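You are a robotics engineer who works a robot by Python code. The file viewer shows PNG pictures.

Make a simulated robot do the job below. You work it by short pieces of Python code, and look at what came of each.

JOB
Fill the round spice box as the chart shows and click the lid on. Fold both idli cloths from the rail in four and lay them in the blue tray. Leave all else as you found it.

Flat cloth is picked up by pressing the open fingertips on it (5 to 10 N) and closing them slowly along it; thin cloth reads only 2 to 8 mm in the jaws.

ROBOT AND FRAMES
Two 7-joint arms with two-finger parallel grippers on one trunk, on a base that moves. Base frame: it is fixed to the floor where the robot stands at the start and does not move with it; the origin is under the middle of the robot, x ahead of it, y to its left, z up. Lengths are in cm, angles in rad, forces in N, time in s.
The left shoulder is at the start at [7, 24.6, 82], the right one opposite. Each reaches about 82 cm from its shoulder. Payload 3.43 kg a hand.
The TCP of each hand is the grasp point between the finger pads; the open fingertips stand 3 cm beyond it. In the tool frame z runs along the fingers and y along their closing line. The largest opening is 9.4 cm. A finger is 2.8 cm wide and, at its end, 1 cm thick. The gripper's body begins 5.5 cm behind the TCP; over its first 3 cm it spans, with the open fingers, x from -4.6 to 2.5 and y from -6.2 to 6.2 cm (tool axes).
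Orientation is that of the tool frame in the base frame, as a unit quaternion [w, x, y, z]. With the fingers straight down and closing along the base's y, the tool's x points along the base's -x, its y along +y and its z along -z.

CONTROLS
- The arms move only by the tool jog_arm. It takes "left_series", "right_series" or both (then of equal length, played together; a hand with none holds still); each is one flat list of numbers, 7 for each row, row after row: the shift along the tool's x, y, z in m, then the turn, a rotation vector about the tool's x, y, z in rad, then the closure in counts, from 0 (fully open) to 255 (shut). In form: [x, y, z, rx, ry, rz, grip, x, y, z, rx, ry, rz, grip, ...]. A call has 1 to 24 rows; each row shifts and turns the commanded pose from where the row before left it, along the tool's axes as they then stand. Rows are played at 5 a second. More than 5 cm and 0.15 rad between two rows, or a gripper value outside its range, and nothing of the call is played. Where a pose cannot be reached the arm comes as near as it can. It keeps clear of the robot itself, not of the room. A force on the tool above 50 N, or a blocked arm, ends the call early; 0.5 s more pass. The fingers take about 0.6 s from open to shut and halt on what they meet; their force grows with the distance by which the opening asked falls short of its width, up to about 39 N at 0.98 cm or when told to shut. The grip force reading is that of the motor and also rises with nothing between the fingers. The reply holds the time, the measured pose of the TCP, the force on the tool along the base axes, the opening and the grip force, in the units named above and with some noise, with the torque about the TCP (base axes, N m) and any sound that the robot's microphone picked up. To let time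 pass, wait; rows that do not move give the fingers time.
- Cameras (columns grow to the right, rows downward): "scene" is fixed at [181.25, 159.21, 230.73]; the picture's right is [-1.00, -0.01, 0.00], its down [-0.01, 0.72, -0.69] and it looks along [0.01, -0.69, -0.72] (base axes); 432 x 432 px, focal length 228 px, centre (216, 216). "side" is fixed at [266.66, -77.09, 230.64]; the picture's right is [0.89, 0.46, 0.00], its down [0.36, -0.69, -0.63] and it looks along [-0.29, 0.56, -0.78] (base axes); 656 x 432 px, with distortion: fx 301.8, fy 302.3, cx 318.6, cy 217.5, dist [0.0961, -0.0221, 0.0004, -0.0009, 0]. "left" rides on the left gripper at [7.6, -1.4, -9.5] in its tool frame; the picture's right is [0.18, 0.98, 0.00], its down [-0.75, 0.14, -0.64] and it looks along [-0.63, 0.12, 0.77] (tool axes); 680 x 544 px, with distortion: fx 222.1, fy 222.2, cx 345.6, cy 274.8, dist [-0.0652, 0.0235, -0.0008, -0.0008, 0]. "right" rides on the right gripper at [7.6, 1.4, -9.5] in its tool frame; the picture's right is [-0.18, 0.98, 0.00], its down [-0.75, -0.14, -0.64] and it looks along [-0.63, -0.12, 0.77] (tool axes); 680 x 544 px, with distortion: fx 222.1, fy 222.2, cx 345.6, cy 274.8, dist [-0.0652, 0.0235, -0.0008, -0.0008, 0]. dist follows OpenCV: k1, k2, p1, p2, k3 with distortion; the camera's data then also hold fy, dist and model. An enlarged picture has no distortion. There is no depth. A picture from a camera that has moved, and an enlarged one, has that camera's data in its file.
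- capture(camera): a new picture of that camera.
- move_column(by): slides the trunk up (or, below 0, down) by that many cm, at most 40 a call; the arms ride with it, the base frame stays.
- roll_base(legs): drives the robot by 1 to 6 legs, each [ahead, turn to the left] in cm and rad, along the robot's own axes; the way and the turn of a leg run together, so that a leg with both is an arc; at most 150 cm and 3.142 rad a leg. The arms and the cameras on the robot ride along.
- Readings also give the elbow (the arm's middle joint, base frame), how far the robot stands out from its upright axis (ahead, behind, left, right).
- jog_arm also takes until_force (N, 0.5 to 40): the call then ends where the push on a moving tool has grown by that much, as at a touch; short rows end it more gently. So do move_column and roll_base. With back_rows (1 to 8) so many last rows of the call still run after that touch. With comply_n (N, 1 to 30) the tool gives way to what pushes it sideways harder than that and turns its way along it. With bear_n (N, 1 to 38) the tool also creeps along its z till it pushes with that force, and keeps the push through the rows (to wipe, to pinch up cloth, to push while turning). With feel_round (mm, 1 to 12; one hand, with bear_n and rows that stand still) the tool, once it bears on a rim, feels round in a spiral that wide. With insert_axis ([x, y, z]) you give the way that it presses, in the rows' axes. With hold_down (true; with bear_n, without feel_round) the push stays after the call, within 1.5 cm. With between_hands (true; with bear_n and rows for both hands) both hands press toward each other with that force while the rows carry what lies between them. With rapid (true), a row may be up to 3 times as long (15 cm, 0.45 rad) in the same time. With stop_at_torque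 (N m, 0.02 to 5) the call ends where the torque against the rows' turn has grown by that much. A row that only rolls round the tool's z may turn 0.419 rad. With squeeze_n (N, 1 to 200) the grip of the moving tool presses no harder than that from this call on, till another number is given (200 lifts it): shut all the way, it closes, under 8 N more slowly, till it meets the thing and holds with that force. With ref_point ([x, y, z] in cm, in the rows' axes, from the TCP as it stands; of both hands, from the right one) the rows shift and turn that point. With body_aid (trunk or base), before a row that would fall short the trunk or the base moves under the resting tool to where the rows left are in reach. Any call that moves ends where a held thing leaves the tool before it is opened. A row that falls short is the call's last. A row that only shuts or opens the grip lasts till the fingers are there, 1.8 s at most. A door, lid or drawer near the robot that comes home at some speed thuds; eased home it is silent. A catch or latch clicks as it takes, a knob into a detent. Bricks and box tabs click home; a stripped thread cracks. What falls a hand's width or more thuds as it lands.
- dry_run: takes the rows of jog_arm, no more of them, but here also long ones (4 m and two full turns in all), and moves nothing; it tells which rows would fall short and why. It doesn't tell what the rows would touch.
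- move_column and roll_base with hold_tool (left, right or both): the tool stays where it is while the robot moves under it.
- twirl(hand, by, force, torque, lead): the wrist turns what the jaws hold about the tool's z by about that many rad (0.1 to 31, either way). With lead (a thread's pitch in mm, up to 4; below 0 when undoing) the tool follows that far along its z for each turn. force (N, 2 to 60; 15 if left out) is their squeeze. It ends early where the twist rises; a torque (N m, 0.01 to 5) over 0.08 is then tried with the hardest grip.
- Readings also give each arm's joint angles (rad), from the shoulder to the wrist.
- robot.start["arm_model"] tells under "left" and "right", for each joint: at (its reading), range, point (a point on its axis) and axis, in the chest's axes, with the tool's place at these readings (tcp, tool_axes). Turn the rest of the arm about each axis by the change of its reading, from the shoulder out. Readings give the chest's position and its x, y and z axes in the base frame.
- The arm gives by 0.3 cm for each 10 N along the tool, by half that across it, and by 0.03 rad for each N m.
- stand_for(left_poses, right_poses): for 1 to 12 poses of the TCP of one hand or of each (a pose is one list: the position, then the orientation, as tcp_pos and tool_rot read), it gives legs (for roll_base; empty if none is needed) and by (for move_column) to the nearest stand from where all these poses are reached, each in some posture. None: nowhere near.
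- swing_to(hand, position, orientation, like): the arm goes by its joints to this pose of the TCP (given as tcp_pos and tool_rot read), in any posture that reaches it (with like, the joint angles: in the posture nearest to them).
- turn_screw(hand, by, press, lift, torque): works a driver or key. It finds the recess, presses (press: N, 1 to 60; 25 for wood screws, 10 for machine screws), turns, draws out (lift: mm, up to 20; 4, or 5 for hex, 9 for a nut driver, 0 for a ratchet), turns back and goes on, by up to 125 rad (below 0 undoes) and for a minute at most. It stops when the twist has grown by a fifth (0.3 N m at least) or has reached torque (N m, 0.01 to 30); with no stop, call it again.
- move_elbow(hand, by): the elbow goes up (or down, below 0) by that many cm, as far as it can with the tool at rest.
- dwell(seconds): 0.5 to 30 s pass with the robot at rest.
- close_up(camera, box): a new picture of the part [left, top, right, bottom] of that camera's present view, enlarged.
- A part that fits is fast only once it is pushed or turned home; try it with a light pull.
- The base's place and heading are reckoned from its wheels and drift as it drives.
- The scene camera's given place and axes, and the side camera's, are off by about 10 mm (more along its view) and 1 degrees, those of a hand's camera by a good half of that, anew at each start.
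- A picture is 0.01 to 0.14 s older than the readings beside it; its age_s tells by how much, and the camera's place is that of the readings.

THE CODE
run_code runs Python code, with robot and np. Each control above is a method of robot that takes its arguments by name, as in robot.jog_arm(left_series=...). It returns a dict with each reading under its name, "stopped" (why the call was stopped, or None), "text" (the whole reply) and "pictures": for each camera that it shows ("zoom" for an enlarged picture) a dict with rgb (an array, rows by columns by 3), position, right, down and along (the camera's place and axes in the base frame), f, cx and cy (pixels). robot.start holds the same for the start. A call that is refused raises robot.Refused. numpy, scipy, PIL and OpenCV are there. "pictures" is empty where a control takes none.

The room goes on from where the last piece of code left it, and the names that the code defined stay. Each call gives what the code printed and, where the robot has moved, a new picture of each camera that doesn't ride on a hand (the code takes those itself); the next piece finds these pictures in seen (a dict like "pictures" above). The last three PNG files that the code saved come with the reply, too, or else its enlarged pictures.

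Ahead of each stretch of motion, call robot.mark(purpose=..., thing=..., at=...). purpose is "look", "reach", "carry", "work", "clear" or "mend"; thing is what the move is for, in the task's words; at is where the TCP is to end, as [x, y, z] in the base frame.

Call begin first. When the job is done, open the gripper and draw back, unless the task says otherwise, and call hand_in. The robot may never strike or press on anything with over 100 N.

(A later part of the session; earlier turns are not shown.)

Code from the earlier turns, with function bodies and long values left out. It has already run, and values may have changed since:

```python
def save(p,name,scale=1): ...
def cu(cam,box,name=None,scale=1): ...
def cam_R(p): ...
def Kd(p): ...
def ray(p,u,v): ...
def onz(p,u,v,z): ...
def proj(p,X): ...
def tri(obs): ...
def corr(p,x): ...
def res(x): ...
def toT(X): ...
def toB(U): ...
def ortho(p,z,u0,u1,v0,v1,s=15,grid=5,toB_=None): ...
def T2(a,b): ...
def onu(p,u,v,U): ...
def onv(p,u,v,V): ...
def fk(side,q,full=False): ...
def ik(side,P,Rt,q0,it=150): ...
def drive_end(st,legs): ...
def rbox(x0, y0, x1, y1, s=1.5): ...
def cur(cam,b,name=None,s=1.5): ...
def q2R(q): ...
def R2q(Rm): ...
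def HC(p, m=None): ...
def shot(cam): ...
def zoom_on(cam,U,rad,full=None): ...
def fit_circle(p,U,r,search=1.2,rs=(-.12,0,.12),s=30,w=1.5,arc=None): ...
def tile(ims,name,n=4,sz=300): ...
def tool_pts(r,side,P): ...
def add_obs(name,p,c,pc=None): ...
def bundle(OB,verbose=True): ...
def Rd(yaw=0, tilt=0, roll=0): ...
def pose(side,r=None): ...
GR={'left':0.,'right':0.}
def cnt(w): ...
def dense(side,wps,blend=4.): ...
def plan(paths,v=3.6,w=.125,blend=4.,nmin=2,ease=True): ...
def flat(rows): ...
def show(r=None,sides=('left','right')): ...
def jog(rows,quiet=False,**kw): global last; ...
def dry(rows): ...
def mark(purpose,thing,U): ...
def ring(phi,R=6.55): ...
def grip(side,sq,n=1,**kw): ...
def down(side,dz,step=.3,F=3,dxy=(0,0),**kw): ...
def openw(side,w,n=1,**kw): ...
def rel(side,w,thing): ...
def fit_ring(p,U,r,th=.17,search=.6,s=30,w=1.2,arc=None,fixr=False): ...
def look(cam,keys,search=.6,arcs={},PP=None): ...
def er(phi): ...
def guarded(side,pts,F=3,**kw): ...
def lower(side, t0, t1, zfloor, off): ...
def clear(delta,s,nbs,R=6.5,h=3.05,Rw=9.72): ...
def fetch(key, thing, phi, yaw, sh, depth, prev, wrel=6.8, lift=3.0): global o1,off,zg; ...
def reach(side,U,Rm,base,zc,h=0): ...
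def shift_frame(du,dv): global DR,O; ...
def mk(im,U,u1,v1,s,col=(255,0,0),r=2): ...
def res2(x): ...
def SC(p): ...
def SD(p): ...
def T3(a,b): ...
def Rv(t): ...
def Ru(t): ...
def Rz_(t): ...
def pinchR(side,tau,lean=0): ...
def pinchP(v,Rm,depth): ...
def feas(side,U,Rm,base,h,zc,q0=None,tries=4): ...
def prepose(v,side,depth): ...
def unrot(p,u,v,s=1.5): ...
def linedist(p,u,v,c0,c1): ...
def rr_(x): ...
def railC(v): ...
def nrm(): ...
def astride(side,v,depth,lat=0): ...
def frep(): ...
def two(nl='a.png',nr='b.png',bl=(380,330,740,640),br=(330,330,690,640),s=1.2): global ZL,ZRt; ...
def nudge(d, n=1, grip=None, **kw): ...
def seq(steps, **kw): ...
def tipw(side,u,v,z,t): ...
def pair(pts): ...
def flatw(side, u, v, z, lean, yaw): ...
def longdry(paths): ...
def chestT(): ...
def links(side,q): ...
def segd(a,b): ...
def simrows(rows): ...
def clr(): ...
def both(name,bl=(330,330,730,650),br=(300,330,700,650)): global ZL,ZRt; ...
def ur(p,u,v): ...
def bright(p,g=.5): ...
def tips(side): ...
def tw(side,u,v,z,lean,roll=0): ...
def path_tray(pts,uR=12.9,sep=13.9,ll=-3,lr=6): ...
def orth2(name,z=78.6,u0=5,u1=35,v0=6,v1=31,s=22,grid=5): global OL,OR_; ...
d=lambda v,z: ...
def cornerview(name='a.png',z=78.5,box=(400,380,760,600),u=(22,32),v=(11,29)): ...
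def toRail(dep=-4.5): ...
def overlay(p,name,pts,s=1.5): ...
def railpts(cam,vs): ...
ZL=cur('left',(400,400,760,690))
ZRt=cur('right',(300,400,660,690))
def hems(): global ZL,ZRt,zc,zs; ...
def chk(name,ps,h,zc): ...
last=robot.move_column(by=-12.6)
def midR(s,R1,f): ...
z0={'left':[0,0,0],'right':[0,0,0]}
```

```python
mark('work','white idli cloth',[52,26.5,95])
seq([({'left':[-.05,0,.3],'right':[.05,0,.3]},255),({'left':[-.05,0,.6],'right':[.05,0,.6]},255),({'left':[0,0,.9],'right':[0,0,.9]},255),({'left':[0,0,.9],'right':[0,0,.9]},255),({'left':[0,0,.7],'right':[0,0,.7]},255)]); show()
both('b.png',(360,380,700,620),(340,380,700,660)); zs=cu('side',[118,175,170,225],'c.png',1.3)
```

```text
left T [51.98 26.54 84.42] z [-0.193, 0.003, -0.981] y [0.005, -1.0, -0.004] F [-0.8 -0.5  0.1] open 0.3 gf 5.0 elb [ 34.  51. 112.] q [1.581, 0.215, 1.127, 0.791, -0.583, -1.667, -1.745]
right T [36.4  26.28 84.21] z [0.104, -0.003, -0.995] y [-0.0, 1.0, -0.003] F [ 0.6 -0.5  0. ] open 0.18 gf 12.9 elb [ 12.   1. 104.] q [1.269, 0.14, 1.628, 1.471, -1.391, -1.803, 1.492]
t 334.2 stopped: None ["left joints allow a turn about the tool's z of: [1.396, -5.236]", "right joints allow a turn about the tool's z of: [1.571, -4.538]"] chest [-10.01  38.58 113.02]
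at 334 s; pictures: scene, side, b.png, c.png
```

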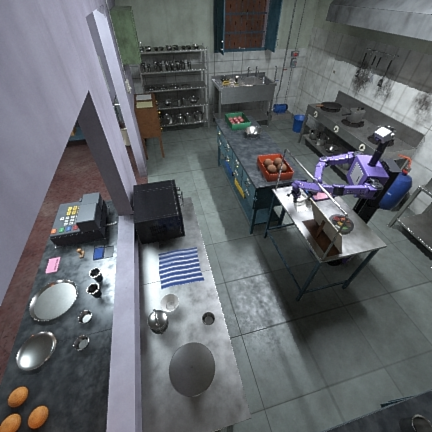

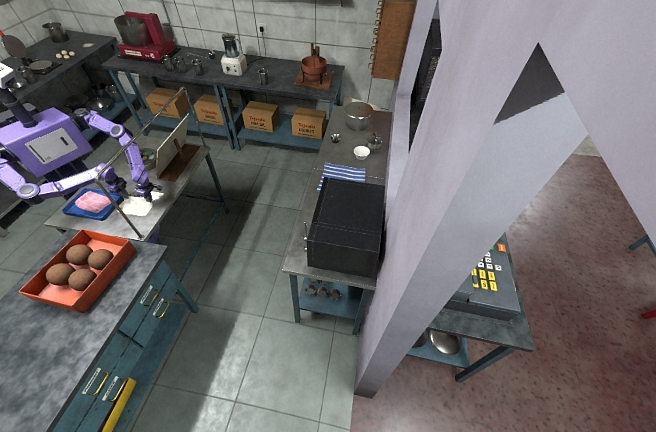

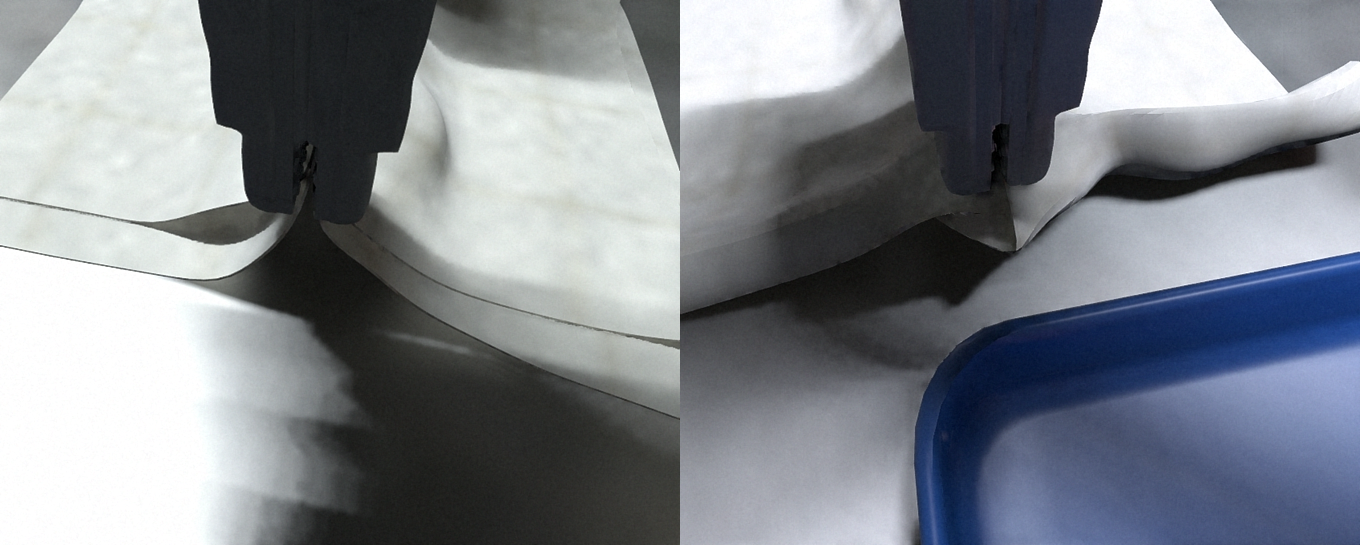

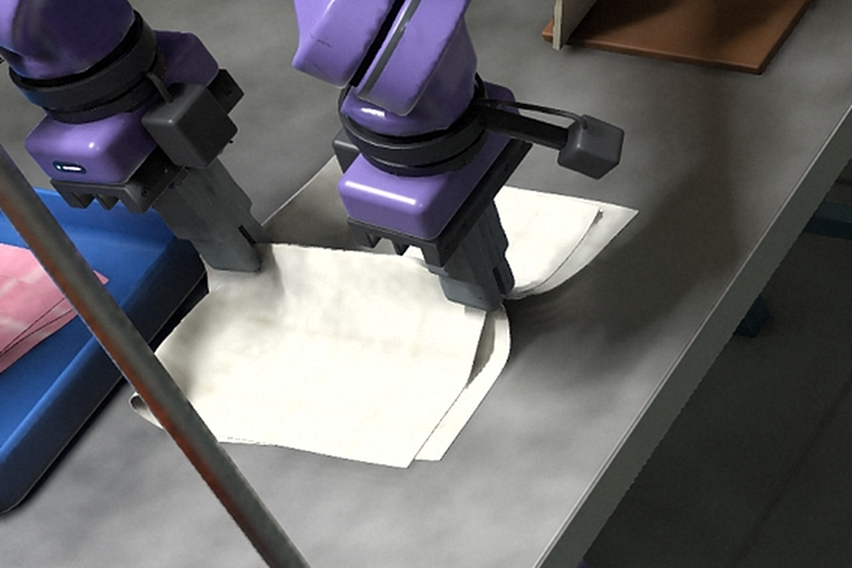

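```python
last=robot.move_column(by=12.6); show(); clr()
both('b.png',(360,380,700,650),(340,380,700,680)); zs=cu('side',[115,165,172,222],'c.png',1.3); zc=cu('scene',[284,180,324,220],'a.png',1.6)
```

```text
left T [52.02 26.55 96.87] z [-0.194, 0.003, -0.981] y [0.005, -1.0, -0.004] F [-0.9 -0.7  0.1] open 0.3 gf 4.4 elb [ 34.  51. 124.] q [1.573, 0.216, 1.143, 0.791, -0.599, -1.67, -1.74]
right T [36.44 26.28 96.72] z [0.103, -0.002, -0.995] y [-0.0, 1.0, -0.003] F [ 0.2 -0.6  0.2] open 0.18 gf 13.1 elb [ 12.   1. 117.] q [1.265, 0.14, 1.628, 1.47, -1.395, -1.803, 1.492]
t 336.6 stopped: None [] chest [ -9.92  38.56 125.68]
arm clearance (5.4, 1, 2)
at 338 s; pictures: scene, side, b.png, c.png, a.png
```

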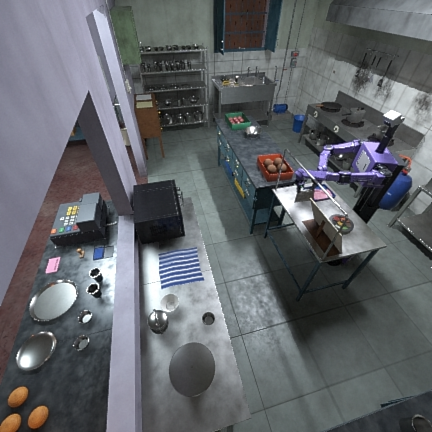

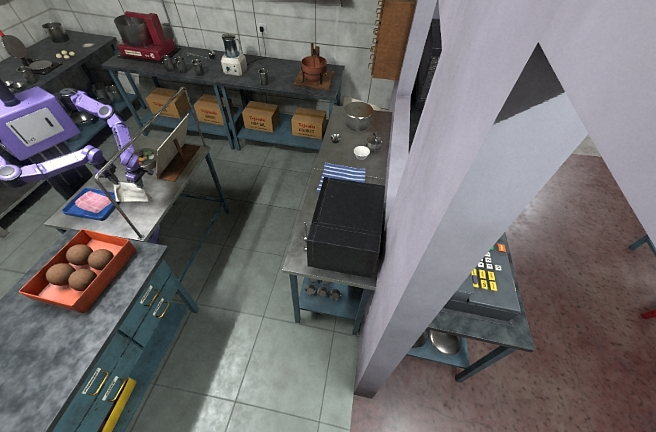

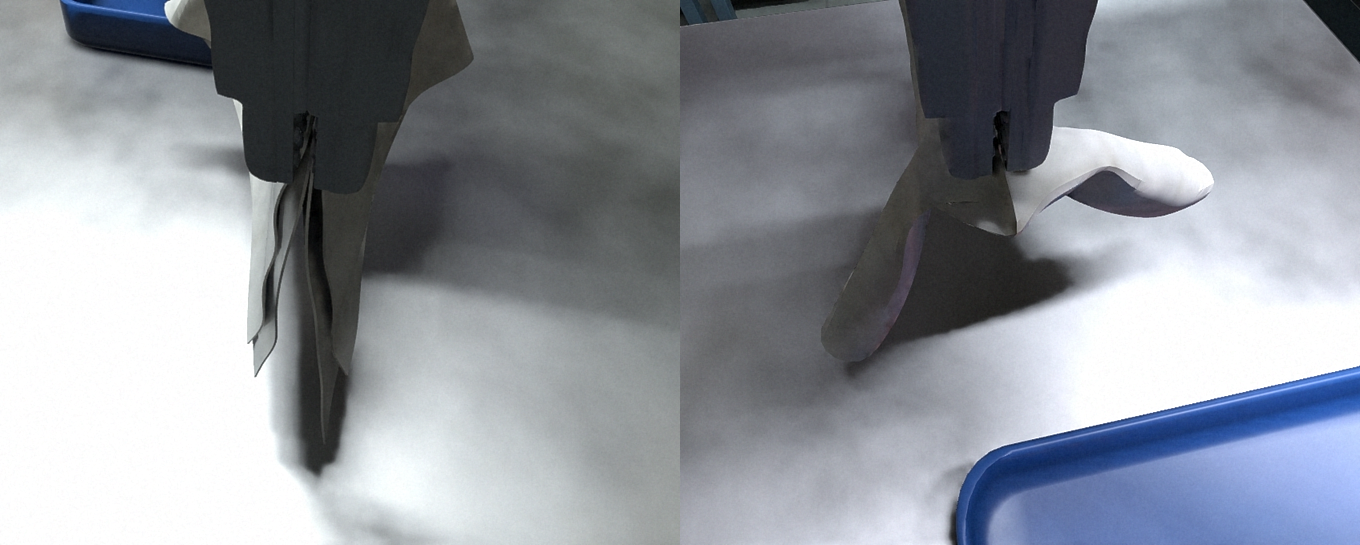

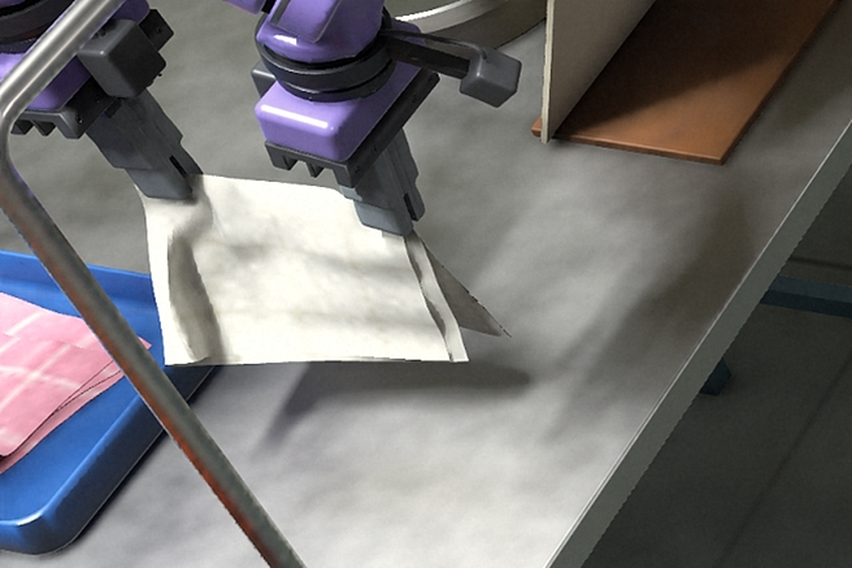

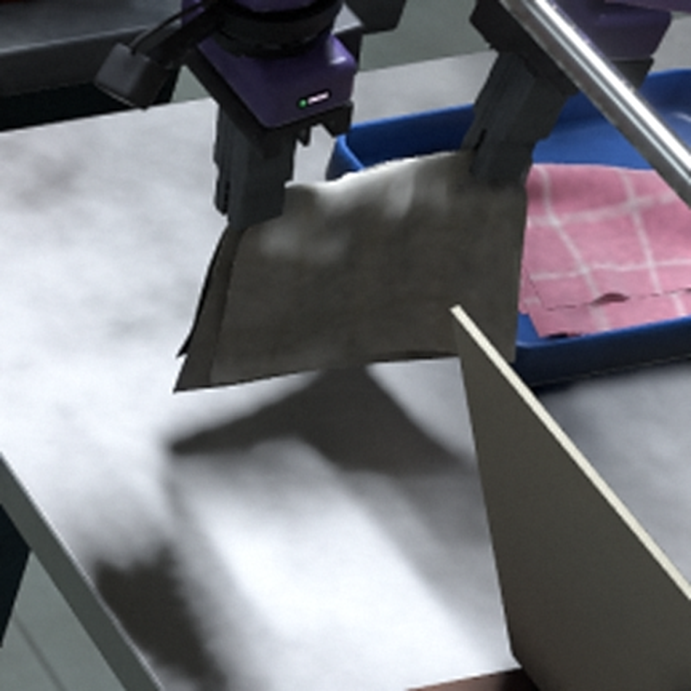

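```python
S_=SD(zs); C_=SC(zc); HL=HC(ZL); HR=HC(ZRt)
print('near right',T3((HR,*unrot(ZRt,528,192,1)),(S_,166/1.3,364/1.3)))
print('near left ',T3((HR,*unrot(ZRt,165,358,1)),(C_,514/1.6,360/1.6)))
print('far inner right',T3((HL,*unrot(ZL,256,376,1)),(S_,467/1.3,361/1.3)))
print('far outer right',T3((HL,*unrot(ZL,248,343,1)),(S_,451/1.3,361/1.3)))
print('far inner left',T3((HL,*unrot(ZL,325,443,1)),(S_,511/1.3,336/1.3)))
print('far outer left',T3((HL,*unrot(ZL,347,375,1)),(C_,212/1.6,386/1.6)))
print(tips('left'),tips('right'))
def pathW(pts,uR=13.2,sep=14.65,ll=-11,lr=6):
    return {'left':[tw('left',uR+sep+du,v,z+.15,ll,ro) for du,v,z,ro in pts],'right':[tw('right',uR+du,v,z,lr,ro) for du,v,z,ro in pts]}
A=pathW([(14,8,93.5,-8),(3,2.5,91,-12),(0,2.5,89,-15),(0,9,88.4,-20),(0,14,86.5,-25),(0,19,84.3,-30),(0,23.8,81,-35)])
rows=plan(A,v=3.2,blend=3); dry(rows); print([float(a[0]) for a in simrows(rows)])
B=pathW([(14,34,93,0),(3,35.5,90.5,0),(0,35,89,0),(0,28,88.5,0),(0,24,86.3,0),(0,19.5,83.8,0),(0,15.5,81,8)])
rows=plan(B,v=3.2,blend=3); dry(rows); print([float(a[0]) for a in simrows(rows)])
```

```text
near right (array([37.65, 18.07, 86.57]), [0.06, 0.06])
near left  (array([35.26, 31.77, 83.9 ]), [0.18, 0.18])
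far inner right (array([51.88, 25.4 , 82.22]), [0.04, 0.04])
far outer right (array([51.07, 24.95, 82.53]), [0.03, 0.03])
far inner left (array([53.44, 27.96, 82.22]), [0.02, 0.02])
far outer left (array([51.38, 28.39, 82.44]), [0.02, 0.02])
[51.43 26.55 93.93] [36.75 26.27 93.74]
21 rows: every row is in reach
[5.6, 6.0, 6.3, 6.5, 6.6, 6.4, 6.1, 7.1, 7.1, 7.1, 7.1, 7.1, 7.1, 7.1, 7.1, 7.1, 7.1, 7.1, 7.1, 7.1, 7.1]
17 rows: every row is in reach
[6.2, 7.1, 7.1, 7.1, 7.1, 7.1, 7.1, 7.1, 7.1, 7.1, 7.1, 7.1, 7.1, 7.1, 7.1, 7.1, 7.1]
at 338 s; pictures: scene, side
```

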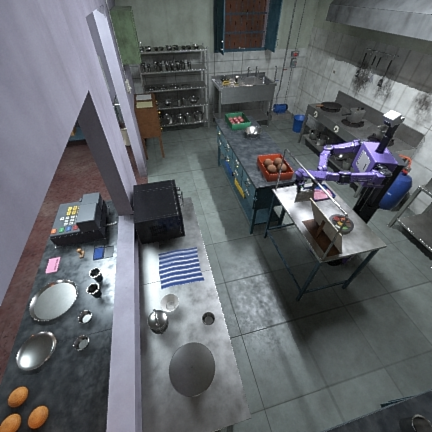

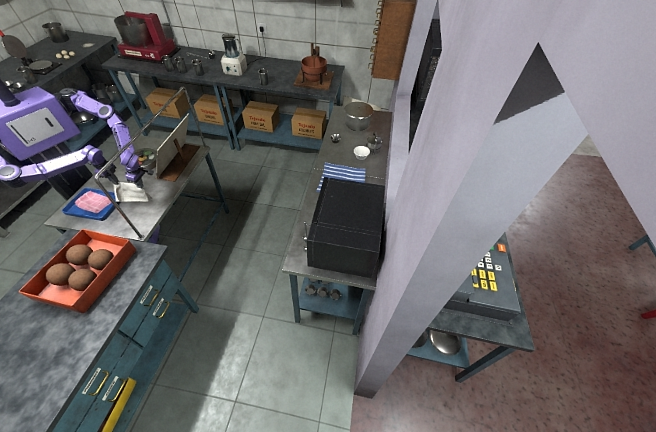

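```python
zs=cu('side',[10,170,190,320],'a.png',1.5); zc=cu('scene',[240,135,340,235],'b.png',2)
R_=shot('right'); L=shot('left'); save(np.hstack([np.rot90(L['rgb'],2),np.rot90(R_['rgb'],2)]),'c.png')
```

```text
at 338 s; pictures: a.png, b.png, c.png
```

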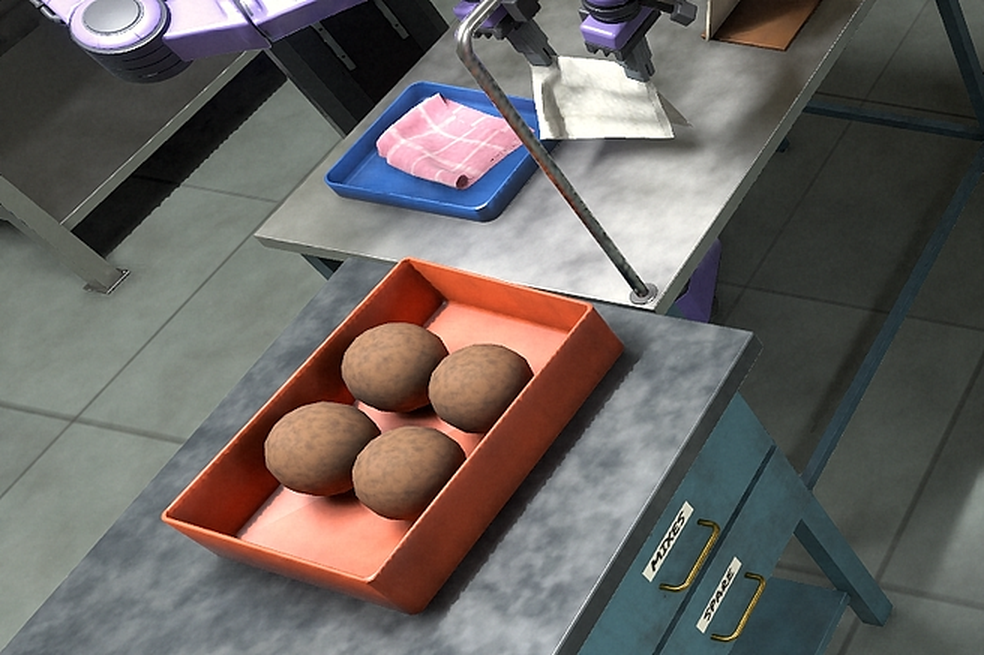

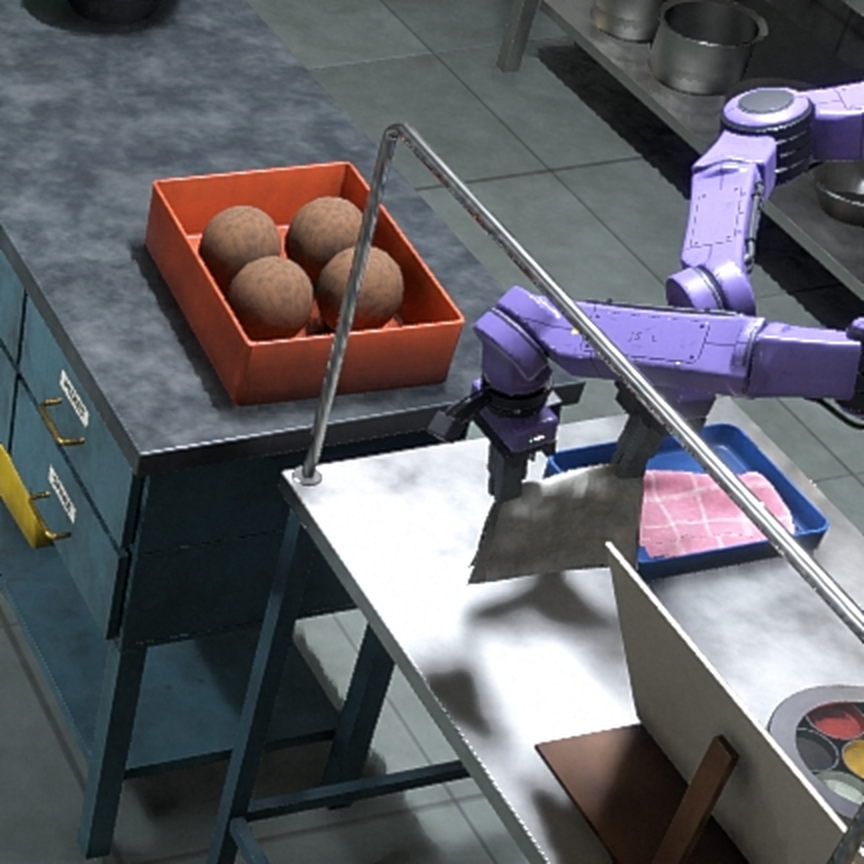

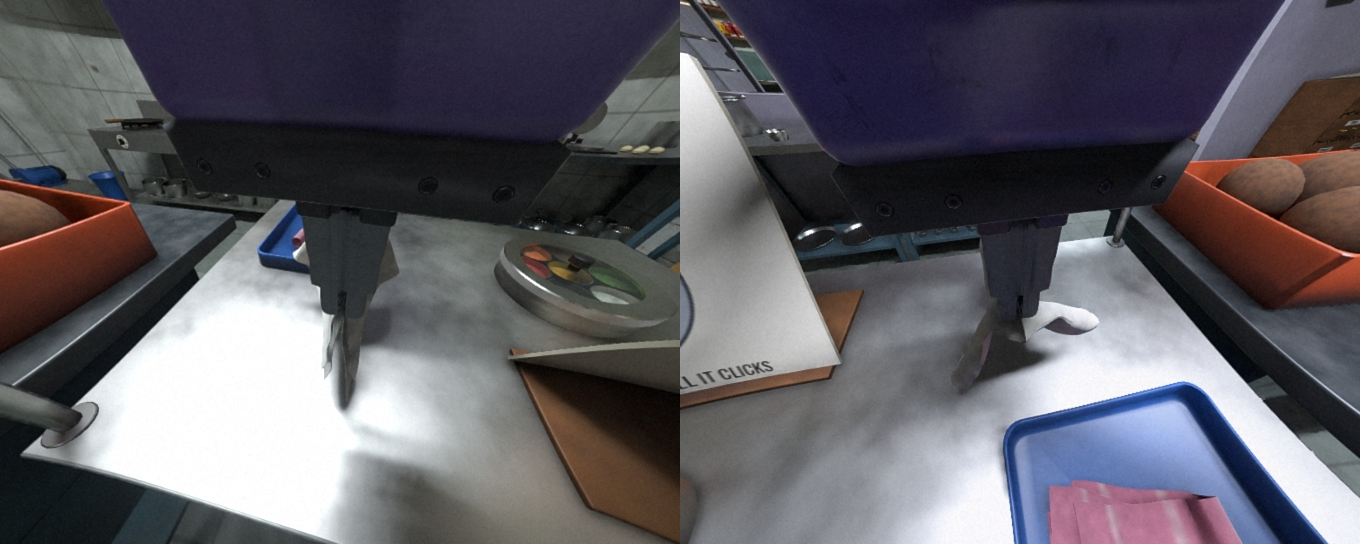

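```python
S_=SD(zs); C_=SC(zc)
for nm,a,b in[('table corner near',(350,257),(585,381)),('table corner far',(753,333),(139,457)),('crate top near',(407,259),(462,320)),('crate top far',(591,305),(247,342)),('crate foot far',(623,348),(237,404))]:
    print(nm,T3((S_,a[0]/1.5,a[1]/1.5),(C_,b[0]/2,b[1]/2)))
```

```text
table corner near (array([20.69, -3.22, 81.88]), [0.01, 0.01])
table corner far (array([80.05, -3.31, 81.42]), [0.28, 0.28])
crate top near (array([38.17, -7.17, 91.3 ]), [0.03, 0.03])
crate top far (array([65.46, -9.09, 91.61]), [0.17, 0.17])
crate foot far (array([65.14, -9.19, 82.15]), [0.06, 0.06])
at 338 s; pictures: none, as the robot has not moved
```

```python
mark('carry','white idli cloth',tw('right',13.2,24.8,80.6,6,-25)[0])
A=pathW([(13,8,93.3,-6),(3,2.2,91.3,-11),(0,2.2,89.6,-13),(0,9,88.7,-17),(0,14,86.8,-20)])
rows=plan(A,v=2.6,blend=3); dry(rows); print(min(simrows(rows))); jog(rows)
zs=cu('side',[60,170,135,235],'a.png',1.3); both('b.png',(250,300,770,700),(250,300,770,700))
```

```text
21 rows: every row is in reach
(np.float64(5.6), 1, 2)
left T [28.39 15.03 89.86] z [-0.19, -0.333, -0.923] y [0.0, -0.941, 0.339] F [-0.4 -1.3  0.5] open 0.3 gf 4.7 elb [ 34.  49. 126.] q [1.641, 0.161, 0.958, 1.548, -1.052, -0.712, -1.426]
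right T [12.87 14.98 89.64] z [0.107, -0.34, -0.934] y [0.002, 0.94, -0.342] F [-1.5 -0.6  0.7] open 0.18 gf 13.0 elb [ -0. -10. 113.] q [1.068, 0.681, 1.337, 2.295, -1.663, -2.183, 2.049]
t 342.7 stopped: None ["left joints allow a turn about the tool's z of: [1.745, -4.712]", "right joints allow a turn about the tool's z of: [0.873, -5.061]"] chest [ -9.99  38.57 125.69]
at 343 s; pictures: scene, side, a.png, b.png
```

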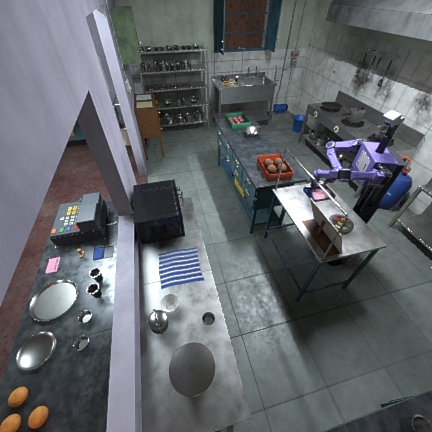

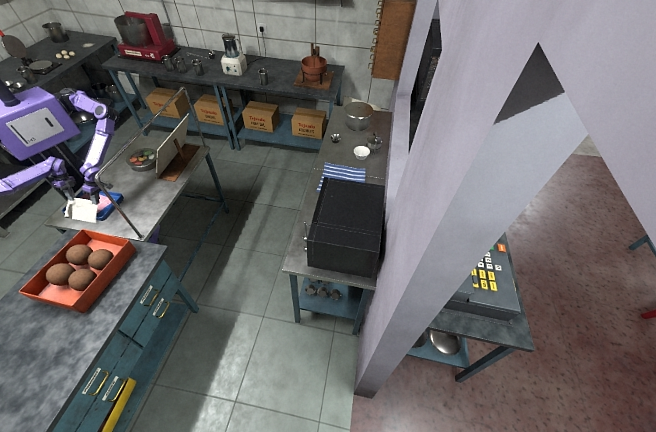

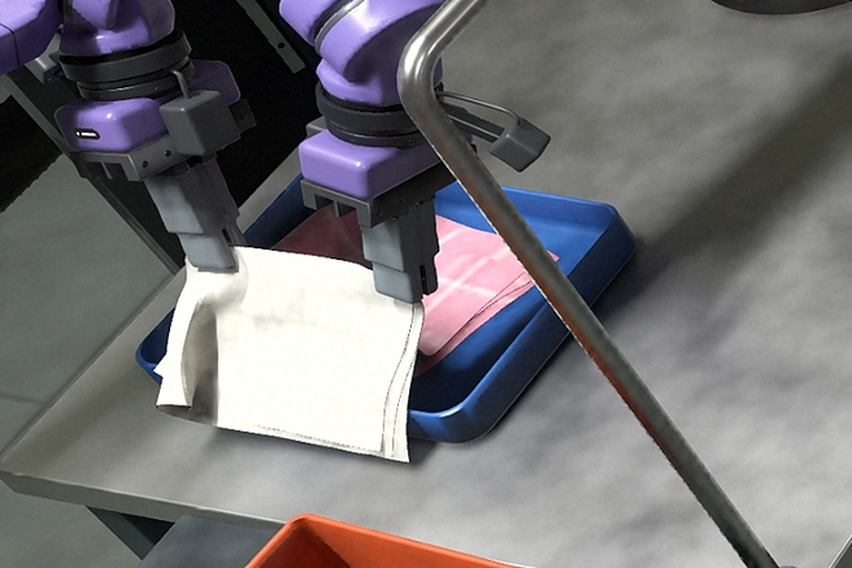

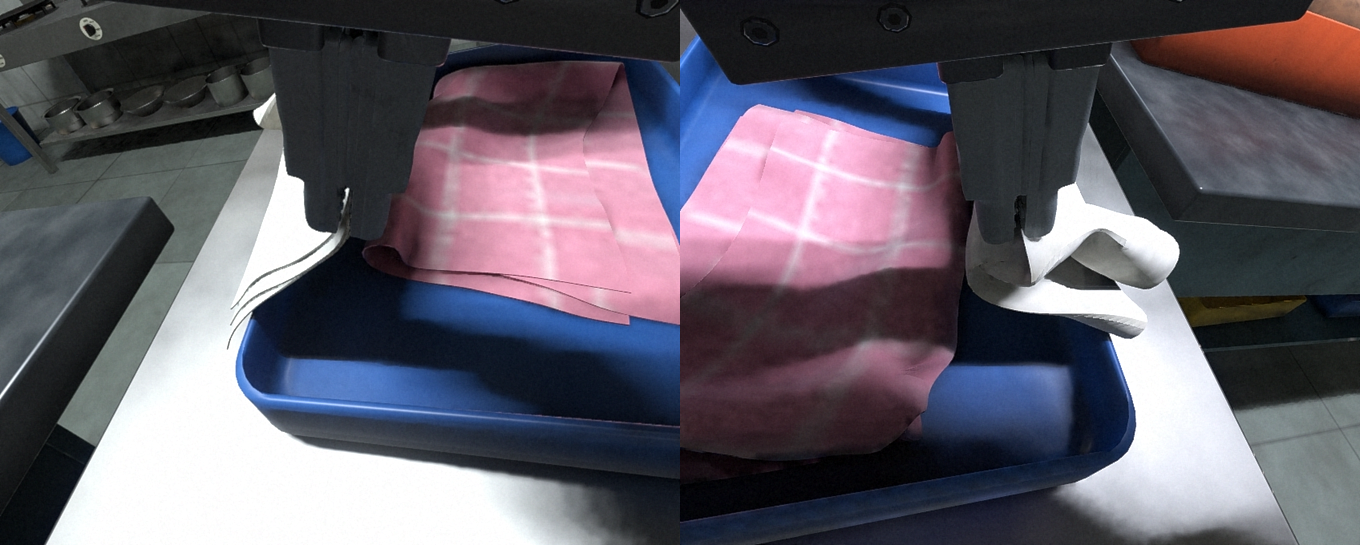

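```python
A=pathW([(0,19,84.6,-22),(0,22.5,82.4,-24),(0,24.8,80.7,-25)])
rows=plan(A,v=1.5,blend=2); jog(rows); print(tips('left'),tips('right'))
zs=cu('side',[66,180,126,228],'a.png',1.3); both('b.png',(200,300,720,700),(300,300,820,700))
```

```text
left T [28.41 25.97 83.47] z [-0.191, -0.419, -0.888] y [-0.002, -0.904, 0.427] F [-1.1 -1.5  1.3] open 0.3 gf 4.9 elb [ 35.  57. 124.] q [1.593, 0.433, 0.77, 1.789, -1.412, -0.387, -1.482]
right T [12.8  26.1  83.42] z [0.098, -0.424, -0.9] y [-0.002, 0.905, -0.426] F [-1.7 -0.6  0.9] open 0.18 gf 12.3 elb [  7.   2. 108.] q [0.953, 0.192, 1.213, 1.929, -1.585, -2.327, 2.344]
t 345.3 stopped: None ["left joints allow a turn about the tool's z of: [1.571, -6.283]", "right joints allow a turn about the tool's z of: [0.698, -5.236]"] chest [ -9.99  38.59 125.63]
[27.83 24.71 80.81] [13.1  24.83 80.72]
at 345 s; pictures: scene, side, a.png, b.png
```

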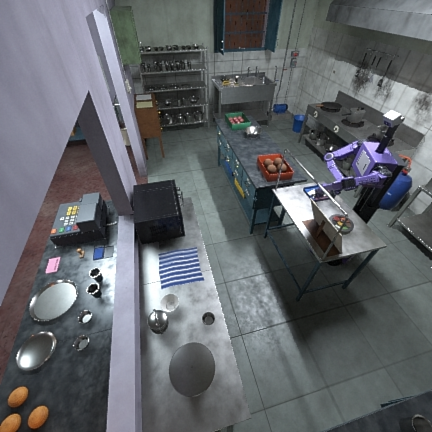

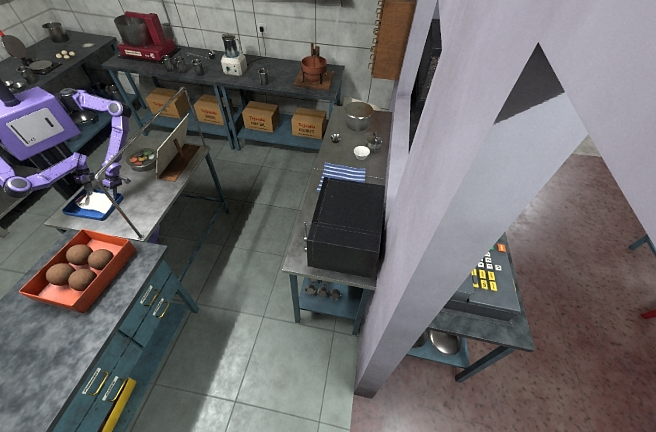

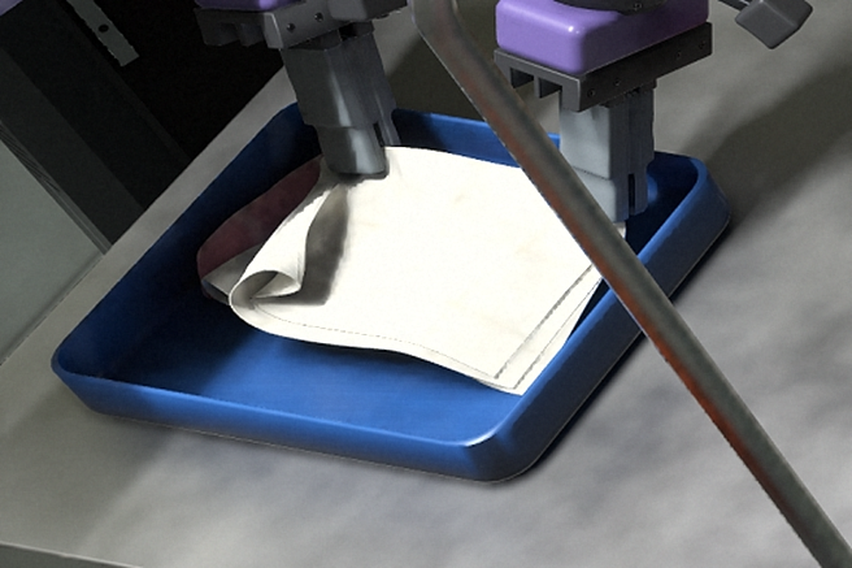

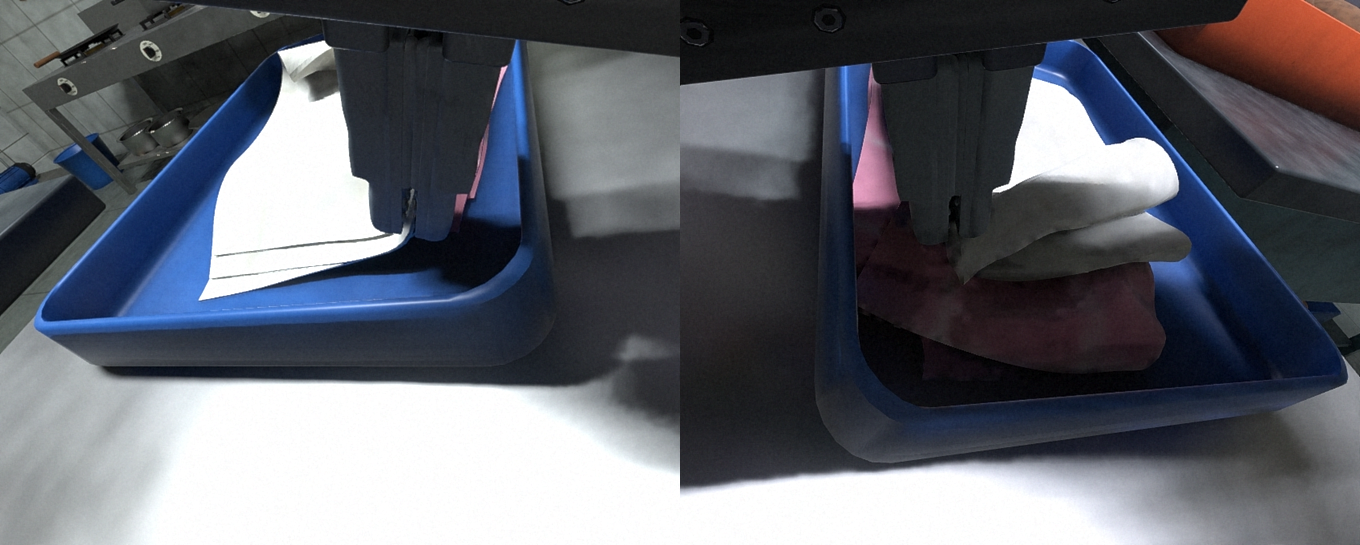

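```python
mark('clear','white idli cloth',tw('right',13,26.5,84.3,6,-25)[0])
jog({'right':[[0,0,0,0,0,0,cnt(1.3)],[0,0,-.016,0,0,0,cnt(1.3)],[0,0,-.024,0,0,0,cnt(1.3)]]})
zs=cu('side',[76,188,112,218],'a.png',1.4); ZRt=cur('right',(380,330,800,680),'b.png',1.5); ZRt['cam']='right'; zc=cu('scene',[302,180,330,208],'c.png',1.6)
```

```text
right T [12.39 27.71 87.  ] z [0.1, -0.422, -0.901] y [-0.002, 0.906, -0.424] F [-2.1 -0.5  1.2] open 1.29 gf 0.0 elb [  9.   3. 110.] q [1.047, 0.127, 1.213, 1.991, -1.396, -2.407, 2.487]
t 346.8 stopped: None ["right joints allow a turn about the tool's z of: [0.524, -5.585]"] chest [ -9.99  38.58 125.63]
at 347 s; pictures: scene, side, a.png, b.png, c.png
```

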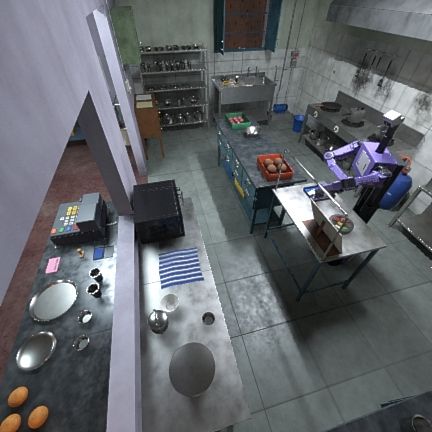

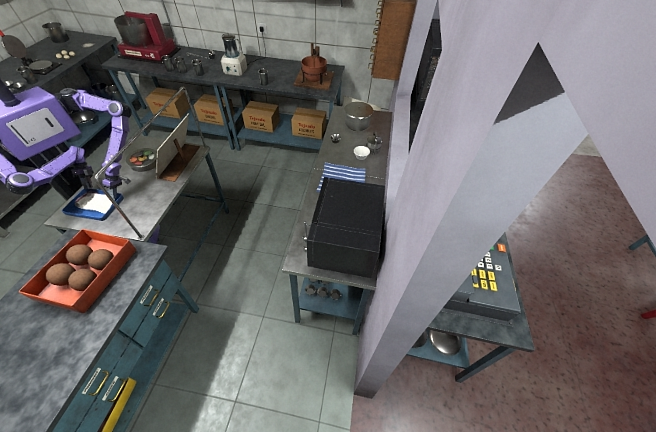

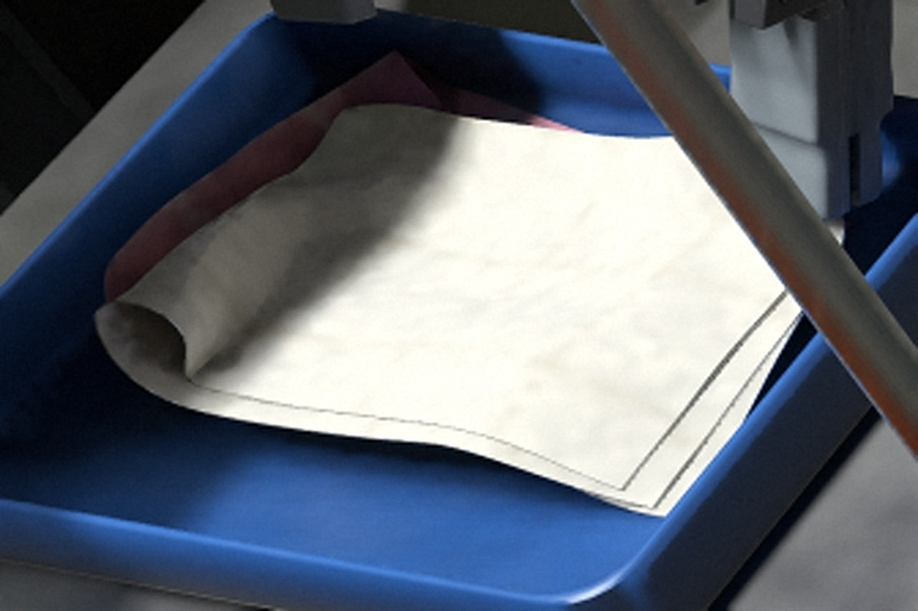

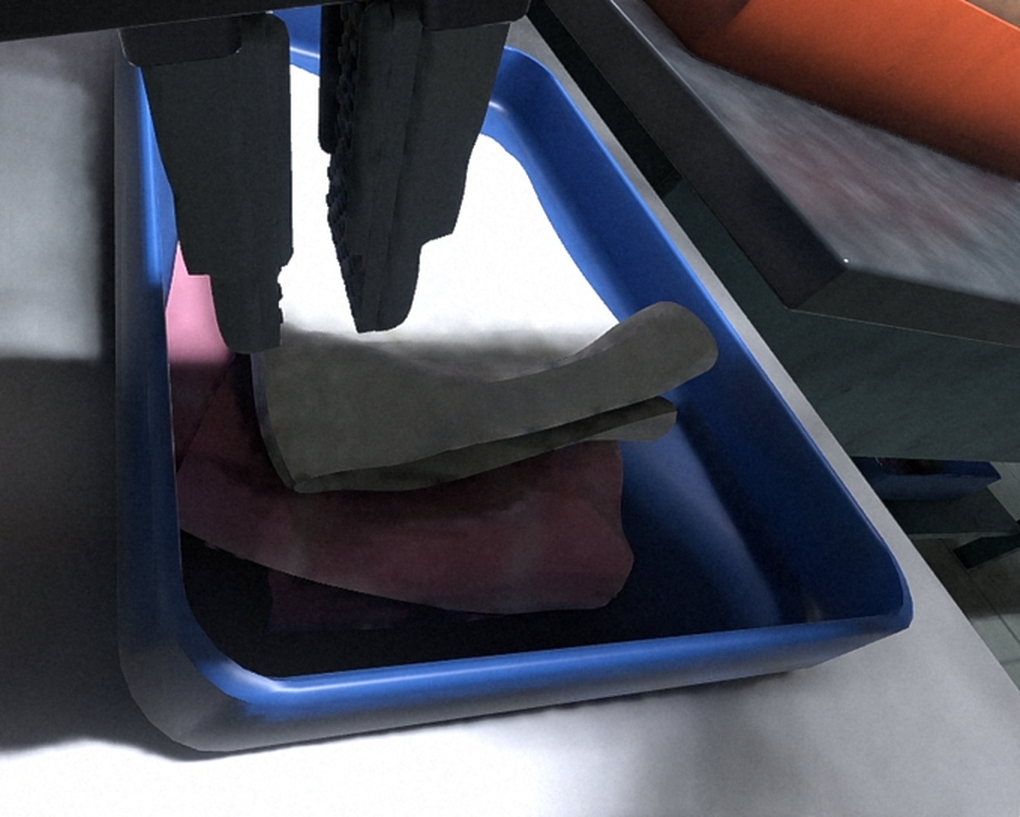

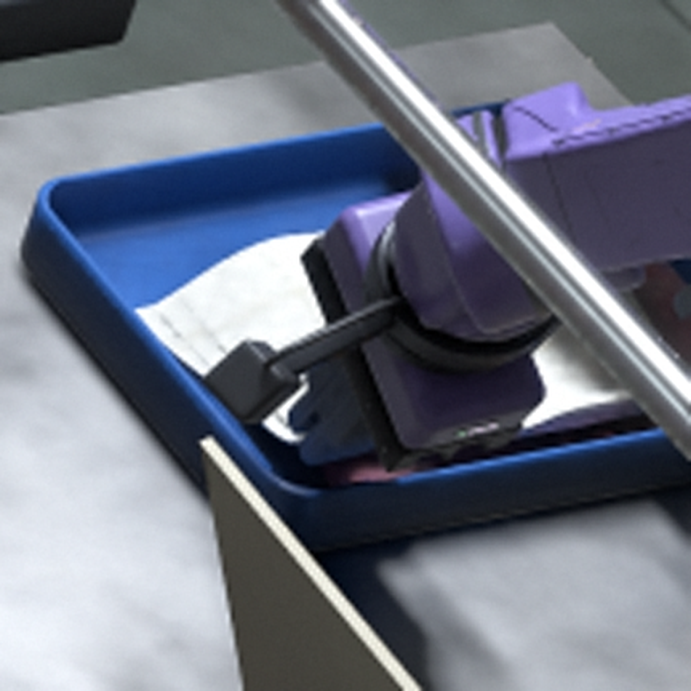

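```python
S_=SD(zs); HR=HC(ZRt)
for nm,a,b in[('loop top',(672,303),(150,308)),('loop near',(716,355),(100,322)),('loop low',(700,372),(105,350)),('crease near end',(298,488),(340,108)),('far corner',(478,133),(668,517)),('pink near right',(612,600),(108,275))]:
    print(nm,T3((HR,*unrot(ZRt,*a)),(S_,b[0]/1.4,b[1]/1.4)))
save(np.hstack([ortho(S_,80.3,5,34,6,31,22,2),ortho(HR,80.3,5,34,6,31,22,2)]),'a.png')
```

```text
loop top (array([14.19, 14.36, 83.61]), [0.03, 0.03])
loop near (array([12.74, 13.68, 83.39]), [0.12, 0.12])
loop low (array([12.74, 13.3 , 82.53]), [0.05, 0.05])
crease near end (array([10.47, 25.34, 80.24]), [0.11, 0.11])
far corner (array([28.58, 12.69, 78.53]), [1.09, 1.09])
pink near right (array([ 7.92, 17.67, 80.09]), [0.06, 0.06])
at 347 s; pictures: a.png
```

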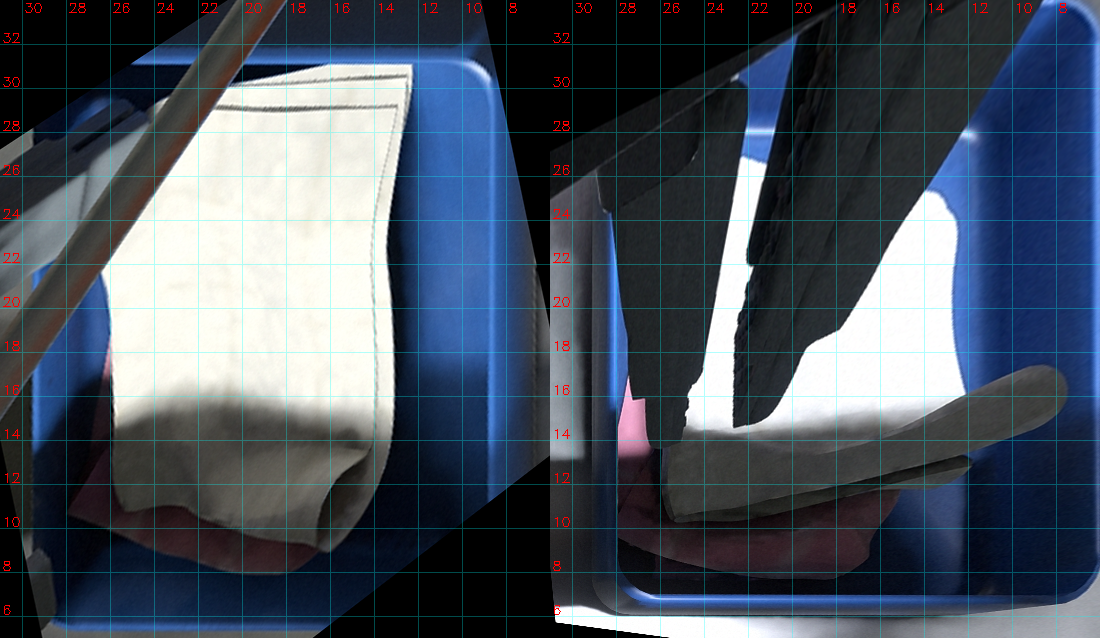

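```python
mark('work','white idli cloth',tw('right',12.7,16.2,79.7,4,0)[0])
wp=[(*tw('right',14.0,20,86,6,-9),2.6),(*tw('right',14.3,16.2,84.6,5,0),2.6),(*tw('right',13.5,16.2,82,4,0),2.6),(*tw('right',12.8,16.2,80.2,4,0),2.6)]
rows=plan({'right':wp},v=1.9,w=.1,blend=1.2); dry(rows); print(min(simrows(rows))); jog(rows,quiet=True); print(tips('right'),last['right_ft_force'])
nudge({'right':[-.15,0,-1.5]},n=5,until_force=5); print(tips('right'),last['right_ft_force'],last['stopped'])
zs=cu('side',[76,188,112,218],'a.png',1.4); both('b.png',(200,300,720,700),(250,330,720,700))
```

```text
11 rows: every row is in reach
(np.float64(7.9), 5, 5)
[12.82 16.21 80.24] [0.2, -0.3, 1.0]
[12.73 16.3  78.99] [0.7, -0.6, 2.4] stopped in row 5 (right hand): the force on the tool changed by as much as was asked; the commanded pose now lies on the row's line, as far along as the tool got
at 352 s; pictures: scene, side, a.png, b.png
```

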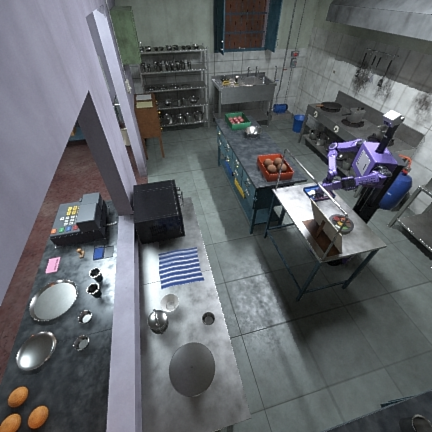

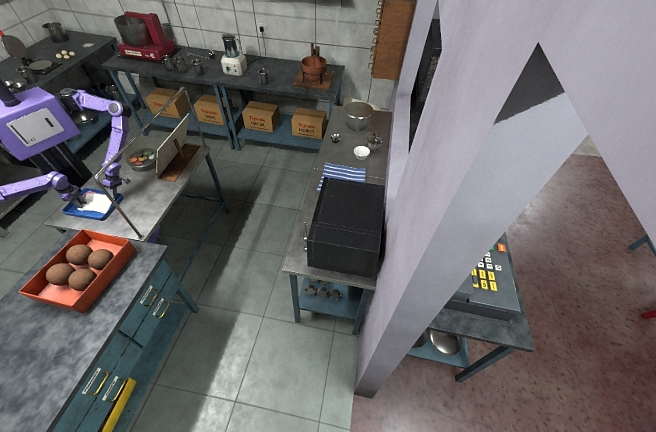

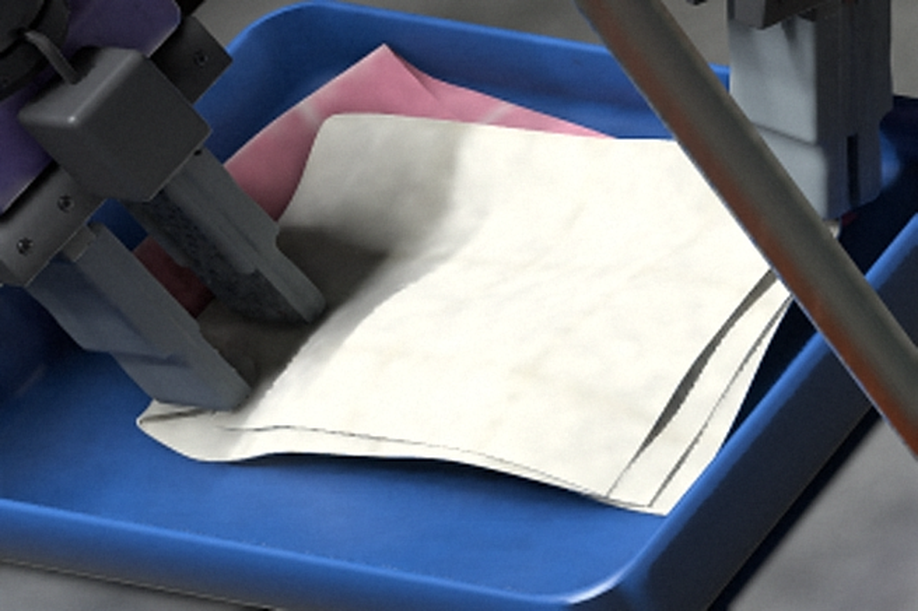

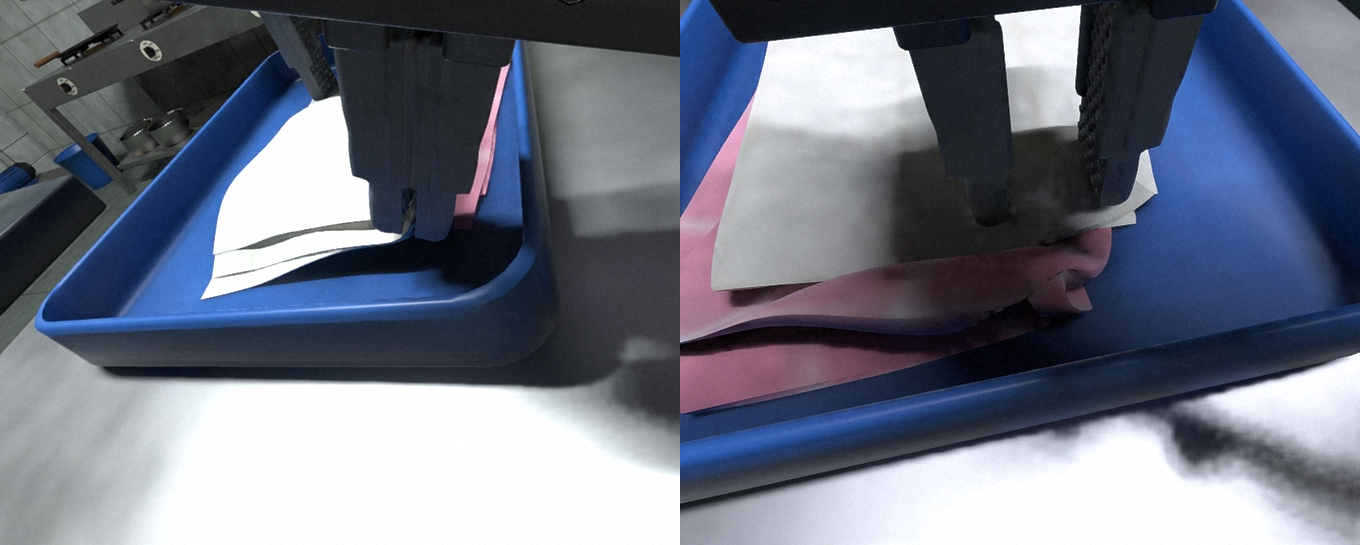

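```python
mark('clear','white idli cloth',[12.5,16.3,88])
gr=GR['right']
jog({'left':[[0,0,0,0,0,0,cnt(1.3)],[0,0,-.014,0,0,0,cnt(1.3)],[0,0,-.022,0,0,0,cnt(1.5)],[0,0,-.024,0,0,0,cnt(2.6)]],'right':[[0,0,0,0,0,0,gr],[0,0,-.012,0,0,0,gr],[0,0,-.024,0,0,0,gr],[0,0,-.028,0,0,0,gr]]})
zs=cu('side',[76,188,112,218],'a.png',1.4); both('b.png',(250,330,720,700),(250,330,720,700)); orth2('c.png',z=79.3,s=22,u0=5,u1=34)
```

```text
left T [29.52 28.41 88.84] z [-0.191, -0.418, -0.888] y [-0.0, -0.905, 0.425] F [ 0.3 -2.   0.8] open 2.59 gf 0.2 elb [ 35.  62. 128.] q [1.744, 0.576, 0.768, 1.944, -1.306, -0.473, -1.539]
right T [12.06 16.27 88.32] z [0.073, 0.002, -0.997] y [-0.005, 1.0, 0.002] F [ 0.2 -0.5  0.1] open 2.55 gf 0.1 elb [ -6. -12. 113.] q [0.934, 0.89, 1.489, 2.335, -1.812, -1.698, 1.63]
t 353.1 stopped: None ["left joints allow a turn about the tool's z of: [1.571, -6.283]", "right joints allow a turn about the tool's z of: [1.396, -4.712]"] chest [ -9.99  38.56 125.59]
at 353 s; pictures: scene, side, a.png, b.png, c.png
```

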